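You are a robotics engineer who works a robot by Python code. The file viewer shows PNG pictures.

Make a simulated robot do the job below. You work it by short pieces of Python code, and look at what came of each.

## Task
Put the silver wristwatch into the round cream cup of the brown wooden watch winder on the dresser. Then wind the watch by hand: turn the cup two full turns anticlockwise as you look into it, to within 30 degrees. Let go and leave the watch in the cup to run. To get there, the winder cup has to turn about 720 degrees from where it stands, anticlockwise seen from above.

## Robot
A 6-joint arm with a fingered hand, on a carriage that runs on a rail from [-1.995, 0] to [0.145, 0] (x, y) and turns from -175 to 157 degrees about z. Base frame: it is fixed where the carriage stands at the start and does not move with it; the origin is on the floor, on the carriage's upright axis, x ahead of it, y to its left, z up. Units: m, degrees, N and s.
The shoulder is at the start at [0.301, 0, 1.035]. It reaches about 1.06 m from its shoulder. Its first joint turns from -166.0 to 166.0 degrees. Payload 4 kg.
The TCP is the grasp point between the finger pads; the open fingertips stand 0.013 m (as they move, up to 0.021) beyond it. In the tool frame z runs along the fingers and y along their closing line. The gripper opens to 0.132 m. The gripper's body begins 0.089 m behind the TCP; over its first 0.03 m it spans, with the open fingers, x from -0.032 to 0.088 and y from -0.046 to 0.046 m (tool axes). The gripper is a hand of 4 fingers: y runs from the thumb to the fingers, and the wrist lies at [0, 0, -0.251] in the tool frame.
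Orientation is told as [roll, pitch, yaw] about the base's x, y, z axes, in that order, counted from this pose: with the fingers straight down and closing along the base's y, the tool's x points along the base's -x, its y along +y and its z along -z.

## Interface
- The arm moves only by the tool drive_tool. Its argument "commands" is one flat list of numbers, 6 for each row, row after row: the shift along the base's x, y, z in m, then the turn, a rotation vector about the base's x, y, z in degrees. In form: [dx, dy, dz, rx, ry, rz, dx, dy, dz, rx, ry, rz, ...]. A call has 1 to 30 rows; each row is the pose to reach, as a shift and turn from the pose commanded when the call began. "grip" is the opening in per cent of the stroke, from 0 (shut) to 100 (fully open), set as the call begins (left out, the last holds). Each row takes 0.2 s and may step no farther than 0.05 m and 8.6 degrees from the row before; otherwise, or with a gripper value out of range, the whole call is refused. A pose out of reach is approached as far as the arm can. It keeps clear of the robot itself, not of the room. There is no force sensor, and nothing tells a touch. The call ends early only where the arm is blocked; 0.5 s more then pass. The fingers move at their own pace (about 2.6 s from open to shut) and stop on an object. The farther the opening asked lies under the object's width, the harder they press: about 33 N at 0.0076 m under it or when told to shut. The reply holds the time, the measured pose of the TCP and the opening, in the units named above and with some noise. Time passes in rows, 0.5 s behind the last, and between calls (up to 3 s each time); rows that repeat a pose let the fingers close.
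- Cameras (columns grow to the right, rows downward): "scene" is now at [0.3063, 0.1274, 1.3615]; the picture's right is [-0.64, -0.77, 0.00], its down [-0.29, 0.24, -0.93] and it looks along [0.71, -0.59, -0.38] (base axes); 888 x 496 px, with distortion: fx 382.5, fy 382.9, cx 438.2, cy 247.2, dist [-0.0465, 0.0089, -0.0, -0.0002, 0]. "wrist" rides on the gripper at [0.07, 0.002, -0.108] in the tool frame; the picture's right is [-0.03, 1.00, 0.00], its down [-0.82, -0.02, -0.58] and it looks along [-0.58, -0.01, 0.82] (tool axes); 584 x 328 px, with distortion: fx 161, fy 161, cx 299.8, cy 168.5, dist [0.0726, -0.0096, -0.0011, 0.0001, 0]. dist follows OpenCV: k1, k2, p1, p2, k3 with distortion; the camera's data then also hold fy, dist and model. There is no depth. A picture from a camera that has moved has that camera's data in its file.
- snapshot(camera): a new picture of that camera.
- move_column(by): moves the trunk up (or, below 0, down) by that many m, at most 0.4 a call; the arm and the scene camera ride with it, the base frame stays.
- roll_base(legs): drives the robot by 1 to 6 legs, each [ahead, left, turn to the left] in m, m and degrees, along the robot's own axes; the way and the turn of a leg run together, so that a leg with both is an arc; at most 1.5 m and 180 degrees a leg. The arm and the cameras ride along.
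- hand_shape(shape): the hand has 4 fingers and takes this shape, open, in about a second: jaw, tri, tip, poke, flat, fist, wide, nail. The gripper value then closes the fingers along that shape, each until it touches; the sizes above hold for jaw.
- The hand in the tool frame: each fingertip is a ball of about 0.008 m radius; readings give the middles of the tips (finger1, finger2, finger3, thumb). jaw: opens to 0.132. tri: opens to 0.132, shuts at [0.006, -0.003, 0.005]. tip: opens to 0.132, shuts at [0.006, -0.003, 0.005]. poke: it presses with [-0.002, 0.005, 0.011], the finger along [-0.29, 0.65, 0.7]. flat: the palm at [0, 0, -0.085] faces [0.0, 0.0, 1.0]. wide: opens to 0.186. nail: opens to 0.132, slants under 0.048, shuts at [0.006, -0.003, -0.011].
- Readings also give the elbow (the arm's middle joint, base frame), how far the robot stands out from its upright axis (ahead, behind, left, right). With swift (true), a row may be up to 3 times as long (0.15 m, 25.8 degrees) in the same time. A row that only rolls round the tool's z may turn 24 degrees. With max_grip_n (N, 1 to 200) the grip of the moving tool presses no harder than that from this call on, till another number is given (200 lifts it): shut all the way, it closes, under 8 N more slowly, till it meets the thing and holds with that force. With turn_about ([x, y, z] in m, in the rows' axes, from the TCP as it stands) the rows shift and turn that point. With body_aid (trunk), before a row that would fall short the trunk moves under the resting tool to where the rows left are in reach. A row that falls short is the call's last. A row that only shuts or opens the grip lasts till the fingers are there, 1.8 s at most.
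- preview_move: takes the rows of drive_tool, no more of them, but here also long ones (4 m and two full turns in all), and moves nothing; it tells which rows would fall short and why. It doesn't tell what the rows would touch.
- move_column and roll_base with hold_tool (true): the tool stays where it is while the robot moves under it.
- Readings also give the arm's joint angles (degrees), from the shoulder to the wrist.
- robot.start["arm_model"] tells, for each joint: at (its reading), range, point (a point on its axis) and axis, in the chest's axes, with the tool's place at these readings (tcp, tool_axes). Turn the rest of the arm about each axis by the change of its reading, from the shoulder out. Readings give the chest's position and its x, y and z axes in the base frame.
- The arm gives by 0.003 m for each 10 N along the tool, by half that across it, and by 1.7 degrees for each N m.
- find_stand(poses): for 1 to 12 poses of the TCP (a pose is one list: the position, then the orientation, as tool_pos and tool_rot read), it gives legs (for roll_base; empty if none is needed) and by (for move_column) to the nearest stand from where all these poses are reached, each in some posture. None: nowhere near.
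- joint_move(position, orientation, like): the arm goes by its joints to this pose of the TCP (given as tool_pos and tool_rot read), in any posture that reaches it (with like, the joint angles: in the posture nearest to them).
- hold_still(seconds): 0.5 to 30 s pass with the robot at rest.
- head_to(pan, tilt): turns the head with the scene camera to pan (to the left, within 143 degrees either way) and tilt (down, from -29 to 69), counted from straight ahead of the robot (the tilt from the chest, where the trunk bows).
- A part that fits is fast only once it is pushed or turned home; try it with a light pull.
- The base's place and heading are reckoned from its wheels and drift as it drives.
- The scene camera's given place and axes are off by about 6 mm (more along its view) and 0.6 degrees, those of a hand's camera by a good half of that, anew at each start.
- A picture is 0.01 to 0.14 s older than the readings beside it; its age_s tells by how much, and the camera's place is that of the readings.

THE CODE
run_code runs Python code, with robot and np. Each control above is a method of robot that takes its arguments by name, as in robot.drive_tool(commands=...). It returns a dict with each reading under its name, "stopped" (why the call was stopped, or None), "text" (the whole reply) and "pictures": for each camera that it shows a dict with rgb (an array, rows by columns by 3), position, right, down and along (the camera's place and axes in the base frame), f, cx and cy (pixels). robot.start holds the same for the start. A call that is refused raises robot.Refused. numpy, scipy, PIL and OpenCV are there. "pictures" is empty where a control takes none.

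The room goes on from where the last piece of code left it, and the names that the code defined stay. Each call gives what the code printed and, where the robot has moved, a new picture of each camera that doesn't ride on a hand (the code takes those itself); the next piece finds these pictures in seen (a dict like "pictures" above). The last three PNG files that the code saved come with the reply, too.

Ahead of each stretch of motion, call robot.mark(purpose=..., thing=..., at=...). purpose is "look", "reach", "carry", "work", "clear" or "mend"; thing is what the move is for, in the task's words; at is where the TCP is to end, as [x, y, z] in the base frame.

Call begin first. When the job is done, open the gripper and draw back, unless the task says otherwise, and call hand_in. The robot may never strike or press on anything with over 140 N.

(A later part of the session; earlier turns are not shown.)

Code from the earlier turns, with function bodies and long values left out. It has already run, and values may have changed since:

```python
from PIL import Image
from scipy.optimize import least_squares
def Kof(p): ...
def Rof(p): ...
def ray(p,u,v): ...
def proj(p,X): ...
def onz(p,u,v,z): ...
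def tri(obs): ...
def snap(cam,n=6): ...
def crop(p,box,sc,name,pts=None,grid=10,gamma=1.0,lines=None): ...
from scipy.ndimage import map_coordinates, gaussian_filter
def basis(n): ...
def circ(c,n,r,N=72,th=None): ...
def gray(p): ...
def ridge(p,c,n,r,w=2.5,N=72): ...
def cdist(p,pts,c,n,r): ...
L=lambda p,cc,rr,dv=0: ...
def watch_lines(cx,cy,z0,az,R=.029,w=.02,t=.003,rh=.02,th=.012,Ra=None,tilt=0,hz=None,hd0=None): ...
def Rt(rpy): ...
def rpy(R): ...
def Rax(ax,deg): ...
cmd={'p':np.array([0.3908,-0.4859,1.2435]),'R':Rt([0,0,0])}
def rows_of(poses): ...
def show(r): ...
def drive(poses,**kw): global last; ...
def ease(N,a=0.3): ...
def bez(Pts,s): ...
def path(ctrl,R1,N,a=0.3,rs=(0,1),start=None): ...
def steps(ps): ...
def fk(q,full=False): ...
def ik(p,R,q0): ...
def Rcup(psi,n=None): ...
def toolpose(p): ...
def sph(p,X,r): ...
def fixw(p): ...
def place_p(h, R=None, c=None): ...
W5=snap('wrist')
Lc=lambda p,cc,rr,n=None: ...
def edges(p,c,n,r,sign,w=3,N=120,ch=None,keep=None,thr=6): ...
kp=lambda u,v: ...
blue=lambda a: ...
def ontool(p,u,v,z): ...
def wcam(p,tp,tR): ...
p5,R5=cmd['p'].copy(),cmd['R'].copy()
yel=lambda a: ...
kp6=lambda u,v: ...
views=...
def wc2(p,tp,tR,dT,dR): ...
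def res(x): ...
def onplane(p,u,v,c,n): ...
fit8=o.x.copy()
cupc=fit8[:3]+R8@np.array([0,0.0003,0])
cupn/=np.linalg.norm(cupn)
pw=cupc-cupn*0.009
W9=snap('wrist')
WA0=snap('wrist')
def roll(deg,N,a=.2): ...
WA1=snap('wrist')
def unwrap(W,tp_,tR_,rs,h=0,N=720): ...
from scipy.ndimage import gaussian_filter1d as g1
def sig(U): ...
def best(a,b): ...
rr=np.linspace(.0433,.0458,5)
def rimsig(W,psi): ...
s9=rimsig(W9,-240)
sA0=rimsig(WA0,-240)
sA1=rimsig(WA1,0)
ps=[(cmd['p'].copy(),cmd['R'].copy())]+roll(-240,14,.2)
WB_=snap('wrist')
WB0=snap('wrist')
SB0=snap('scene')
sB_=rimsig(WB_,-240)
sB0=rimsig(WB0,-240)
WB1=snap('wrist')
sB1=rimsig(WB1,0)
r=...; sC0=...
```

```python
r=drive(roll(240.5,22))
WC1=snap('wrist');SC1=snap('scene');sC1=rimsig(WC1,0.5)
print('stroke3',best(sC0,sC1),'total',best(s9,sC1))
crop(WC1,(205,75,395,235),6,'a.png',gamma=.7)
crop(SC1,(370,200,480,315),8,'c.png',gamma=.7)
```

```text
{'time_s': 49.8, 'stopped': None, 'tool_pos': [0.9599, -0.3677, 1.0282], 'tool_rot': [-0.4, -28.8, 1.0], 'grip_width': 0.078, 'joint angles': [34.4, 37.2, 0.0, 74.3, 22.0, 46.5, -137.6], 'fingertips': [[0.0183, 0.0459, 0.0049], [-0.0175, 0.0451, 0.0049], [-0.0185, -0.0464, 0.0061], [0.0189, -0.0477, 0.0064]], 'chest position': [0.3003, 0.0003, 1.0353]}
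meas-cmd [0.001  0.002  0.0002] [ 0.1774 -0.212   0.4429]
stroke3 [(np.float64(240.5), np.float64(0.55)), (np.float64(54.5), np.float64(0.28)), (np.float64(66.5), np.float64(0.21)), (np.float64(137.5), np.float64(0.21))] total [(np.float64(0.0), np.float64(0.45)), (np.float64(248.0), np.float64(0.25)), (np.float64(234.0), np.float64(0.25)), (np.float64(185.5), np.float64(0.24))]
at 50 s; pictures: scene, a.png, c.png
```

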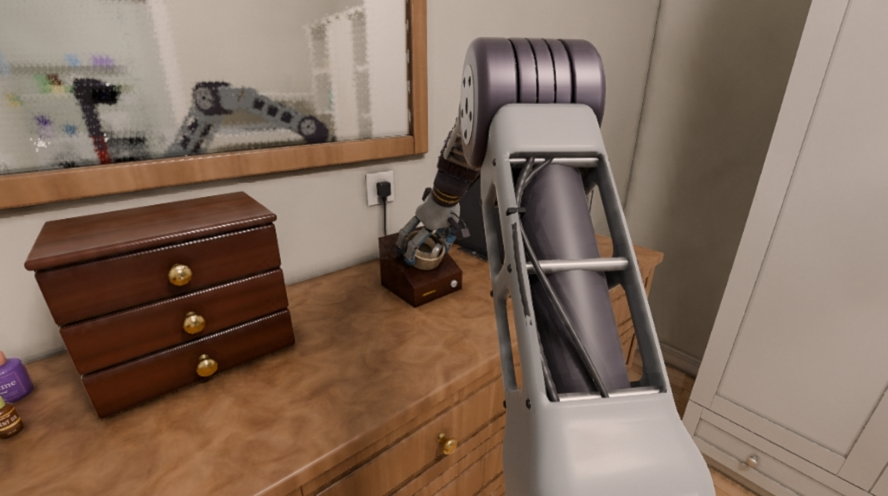

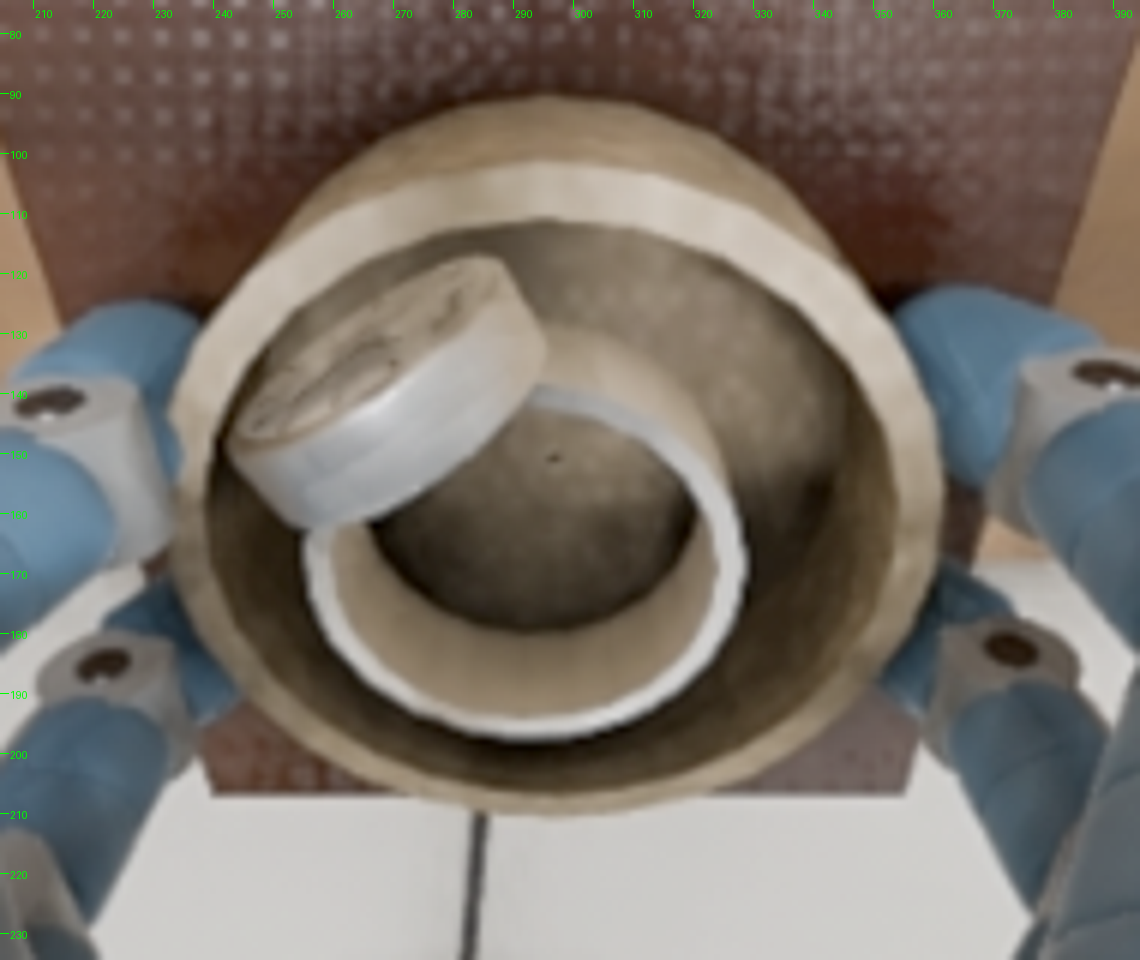

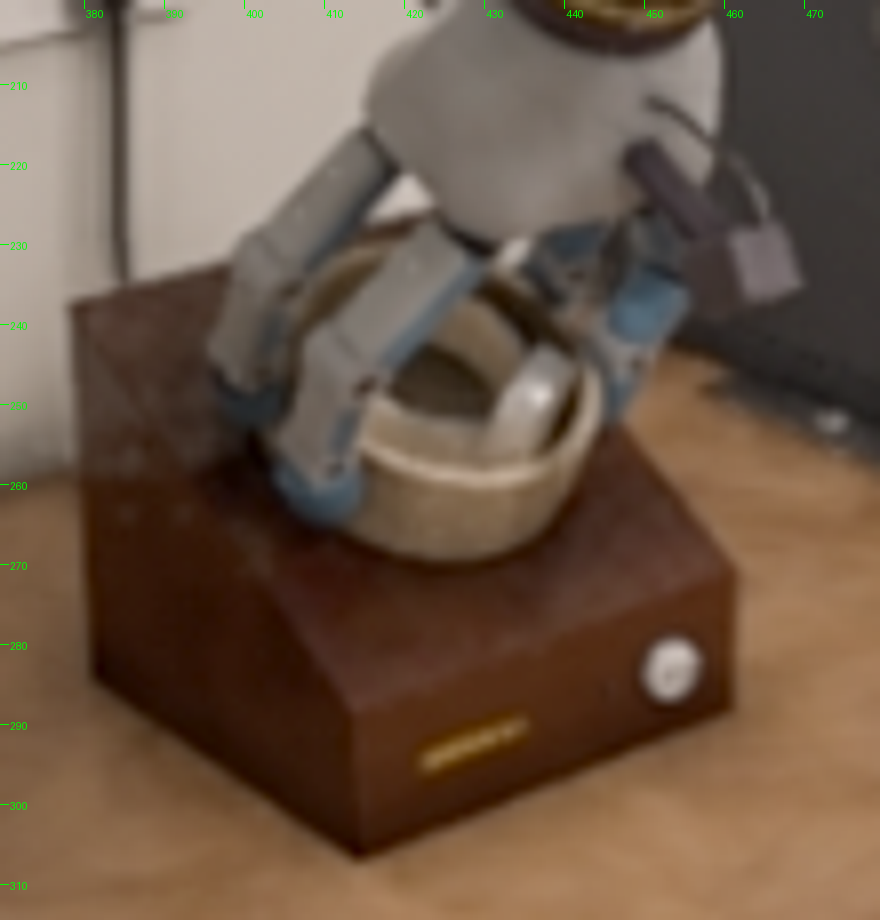

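```python
pe=pw+cupn*0.15+np.array([-0.06,0,0.0])
robot.mark(purpose='clear',thing='winder cup',at=pe.tolist())
r=drive([(cmd['p'],cmd['R'])],grip=90)
WD=snap('wrist');print('after release',best(s9,rimsig(WD,0.5)))
r=drive(path([pw+cupn*0.10,pe],cmd['R'],9,a=.35),grip=100)
WE=snap('wrist');SE=snap('scene')
Image.fromarray(WE['rgb']).resize((584*2,328*2),Image.LANCZOS).save('w.png')
crop(SE,(370,200,480,315),8,'c.png',gamma=.7)
```

```text
{'time_s': 51.5, 'stopped': None, 'tool_pos': [0.9593, -0.3699, 1.0276], 'tool_rot': [-0.6, -28.7, 0.7], 'grip_width': 0.1203, 'joint angles': [34.5, 37.1, 0.0, 74.3, 21.7, 46.3, -137.1], 'fingertips': [[0.0186, 0.0677, 0.0048], [-0.018, 0.0683, 0.0062], [-0.0176, -0.0675, 0.0062], [0.0192, -0.067, 0.0061]], 'chest position': [0.3004, 0.0002, 1.0353]}
meas-cmd [ 0.0004 -0.0002 -0.0004] [ 0.0002 -0.1146  0.0469]
after release [(np.float64(0.0), np.float64(0.58)), (np.float64(174.0), np.float64(0.22)), (np.float64(266.5), np.float64(0.2)), (np.float64(305.5), np.float64(0.18))]
{'time_s': 53.7, 'stopped': None, 'tool_pos': [0.8272, -0.3693, 1.1602], 'tool_rot': [-0.7, -28.7, 0.7], 'grip_width': 0.1318, 'joint angles': [42.3, 18.5, 0.0, 84.2, 22.4, 57.1, -141.8], 'fingertips': [[0.0188, 0.0744, 0.005], [-0.0184, 0.0738, 0.0047], [-0.0176, -0.0738, 0.0054], [0.0186, -0.0735, 0.0053]], 'chest position': [0.3004, 0.0002, 1.0353]}
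meas-cmd [ 0.0001 -0.0003  0.0005] [-0.0875 -0.1156 -0.0011]
at 54 s; pictures: scene, w.png, c.png
```

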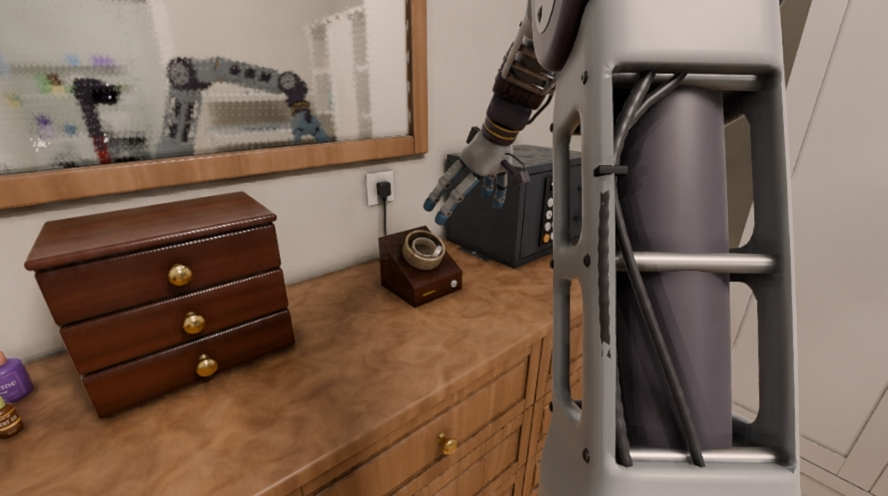

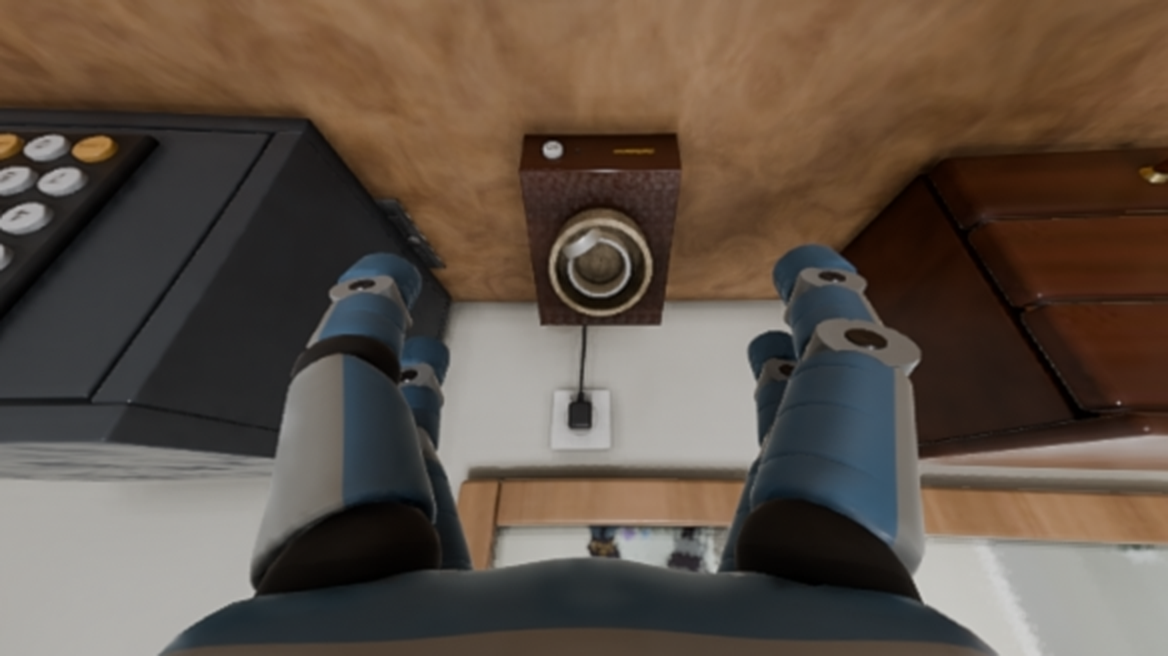

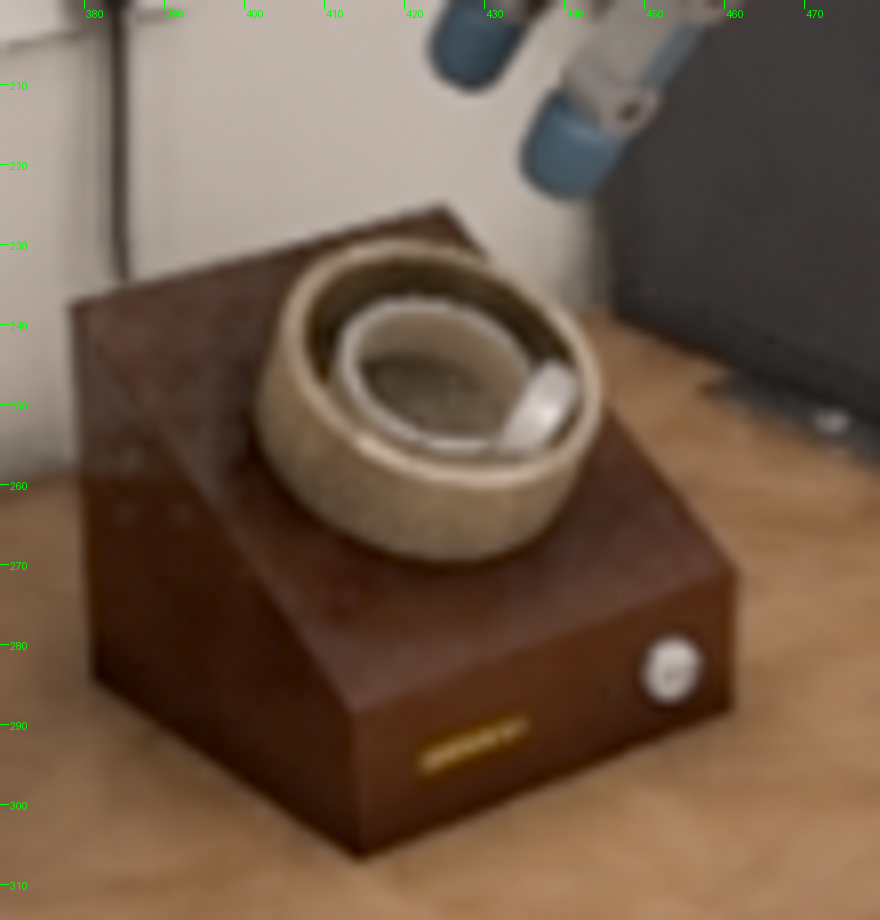

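```python
U5,_=unwrap(W5,views[0][1],R5,rr);s5=sig(U5)
q=wc2(W5,views[0][1],R5,fit8[11:14],fit8[14:17]);uv=proj(q,circ(cupc,cupn,.0445,720));m=(uv[:,1]<103)|((uv[:,0]<286)&(uv[:,1]<120))
sD=rimsig(WD,0.5)
for name,s_ in (('before winding',s9),('after release',sD)):
    cc=np.array([np.corrcoef(s5[m],np.roll(s_,-k)[m])[0,1] for k in range(720)]);print(name,[(k/2,round(cc[k],2)) for k in np.argsort(-cc)[:5]])
```

```text
before winding [(np.float64(359.5), np.float64(0.72)), (np.float64(0.0), np.float64(0.71)), (np.float64(359.0), np.float64(0.67)), (np.float64(0.5), np.float64(0.64)), (np.float64(358.5), np.float64(0.56))]
after release [(np.float64(0.0), np.float64(0.67)), (np.float64(359.5), np.float64(0.65)), (np.float64(0.5), np.float64(0.63)), (np.float64(359.0), np.float64(0.56)), (np.float64(1.0), np.float64(0.51))]
at 54 s; pictures: none, as the robot has not moved
```

Request:
hand_in()

```text
Handed in.
```

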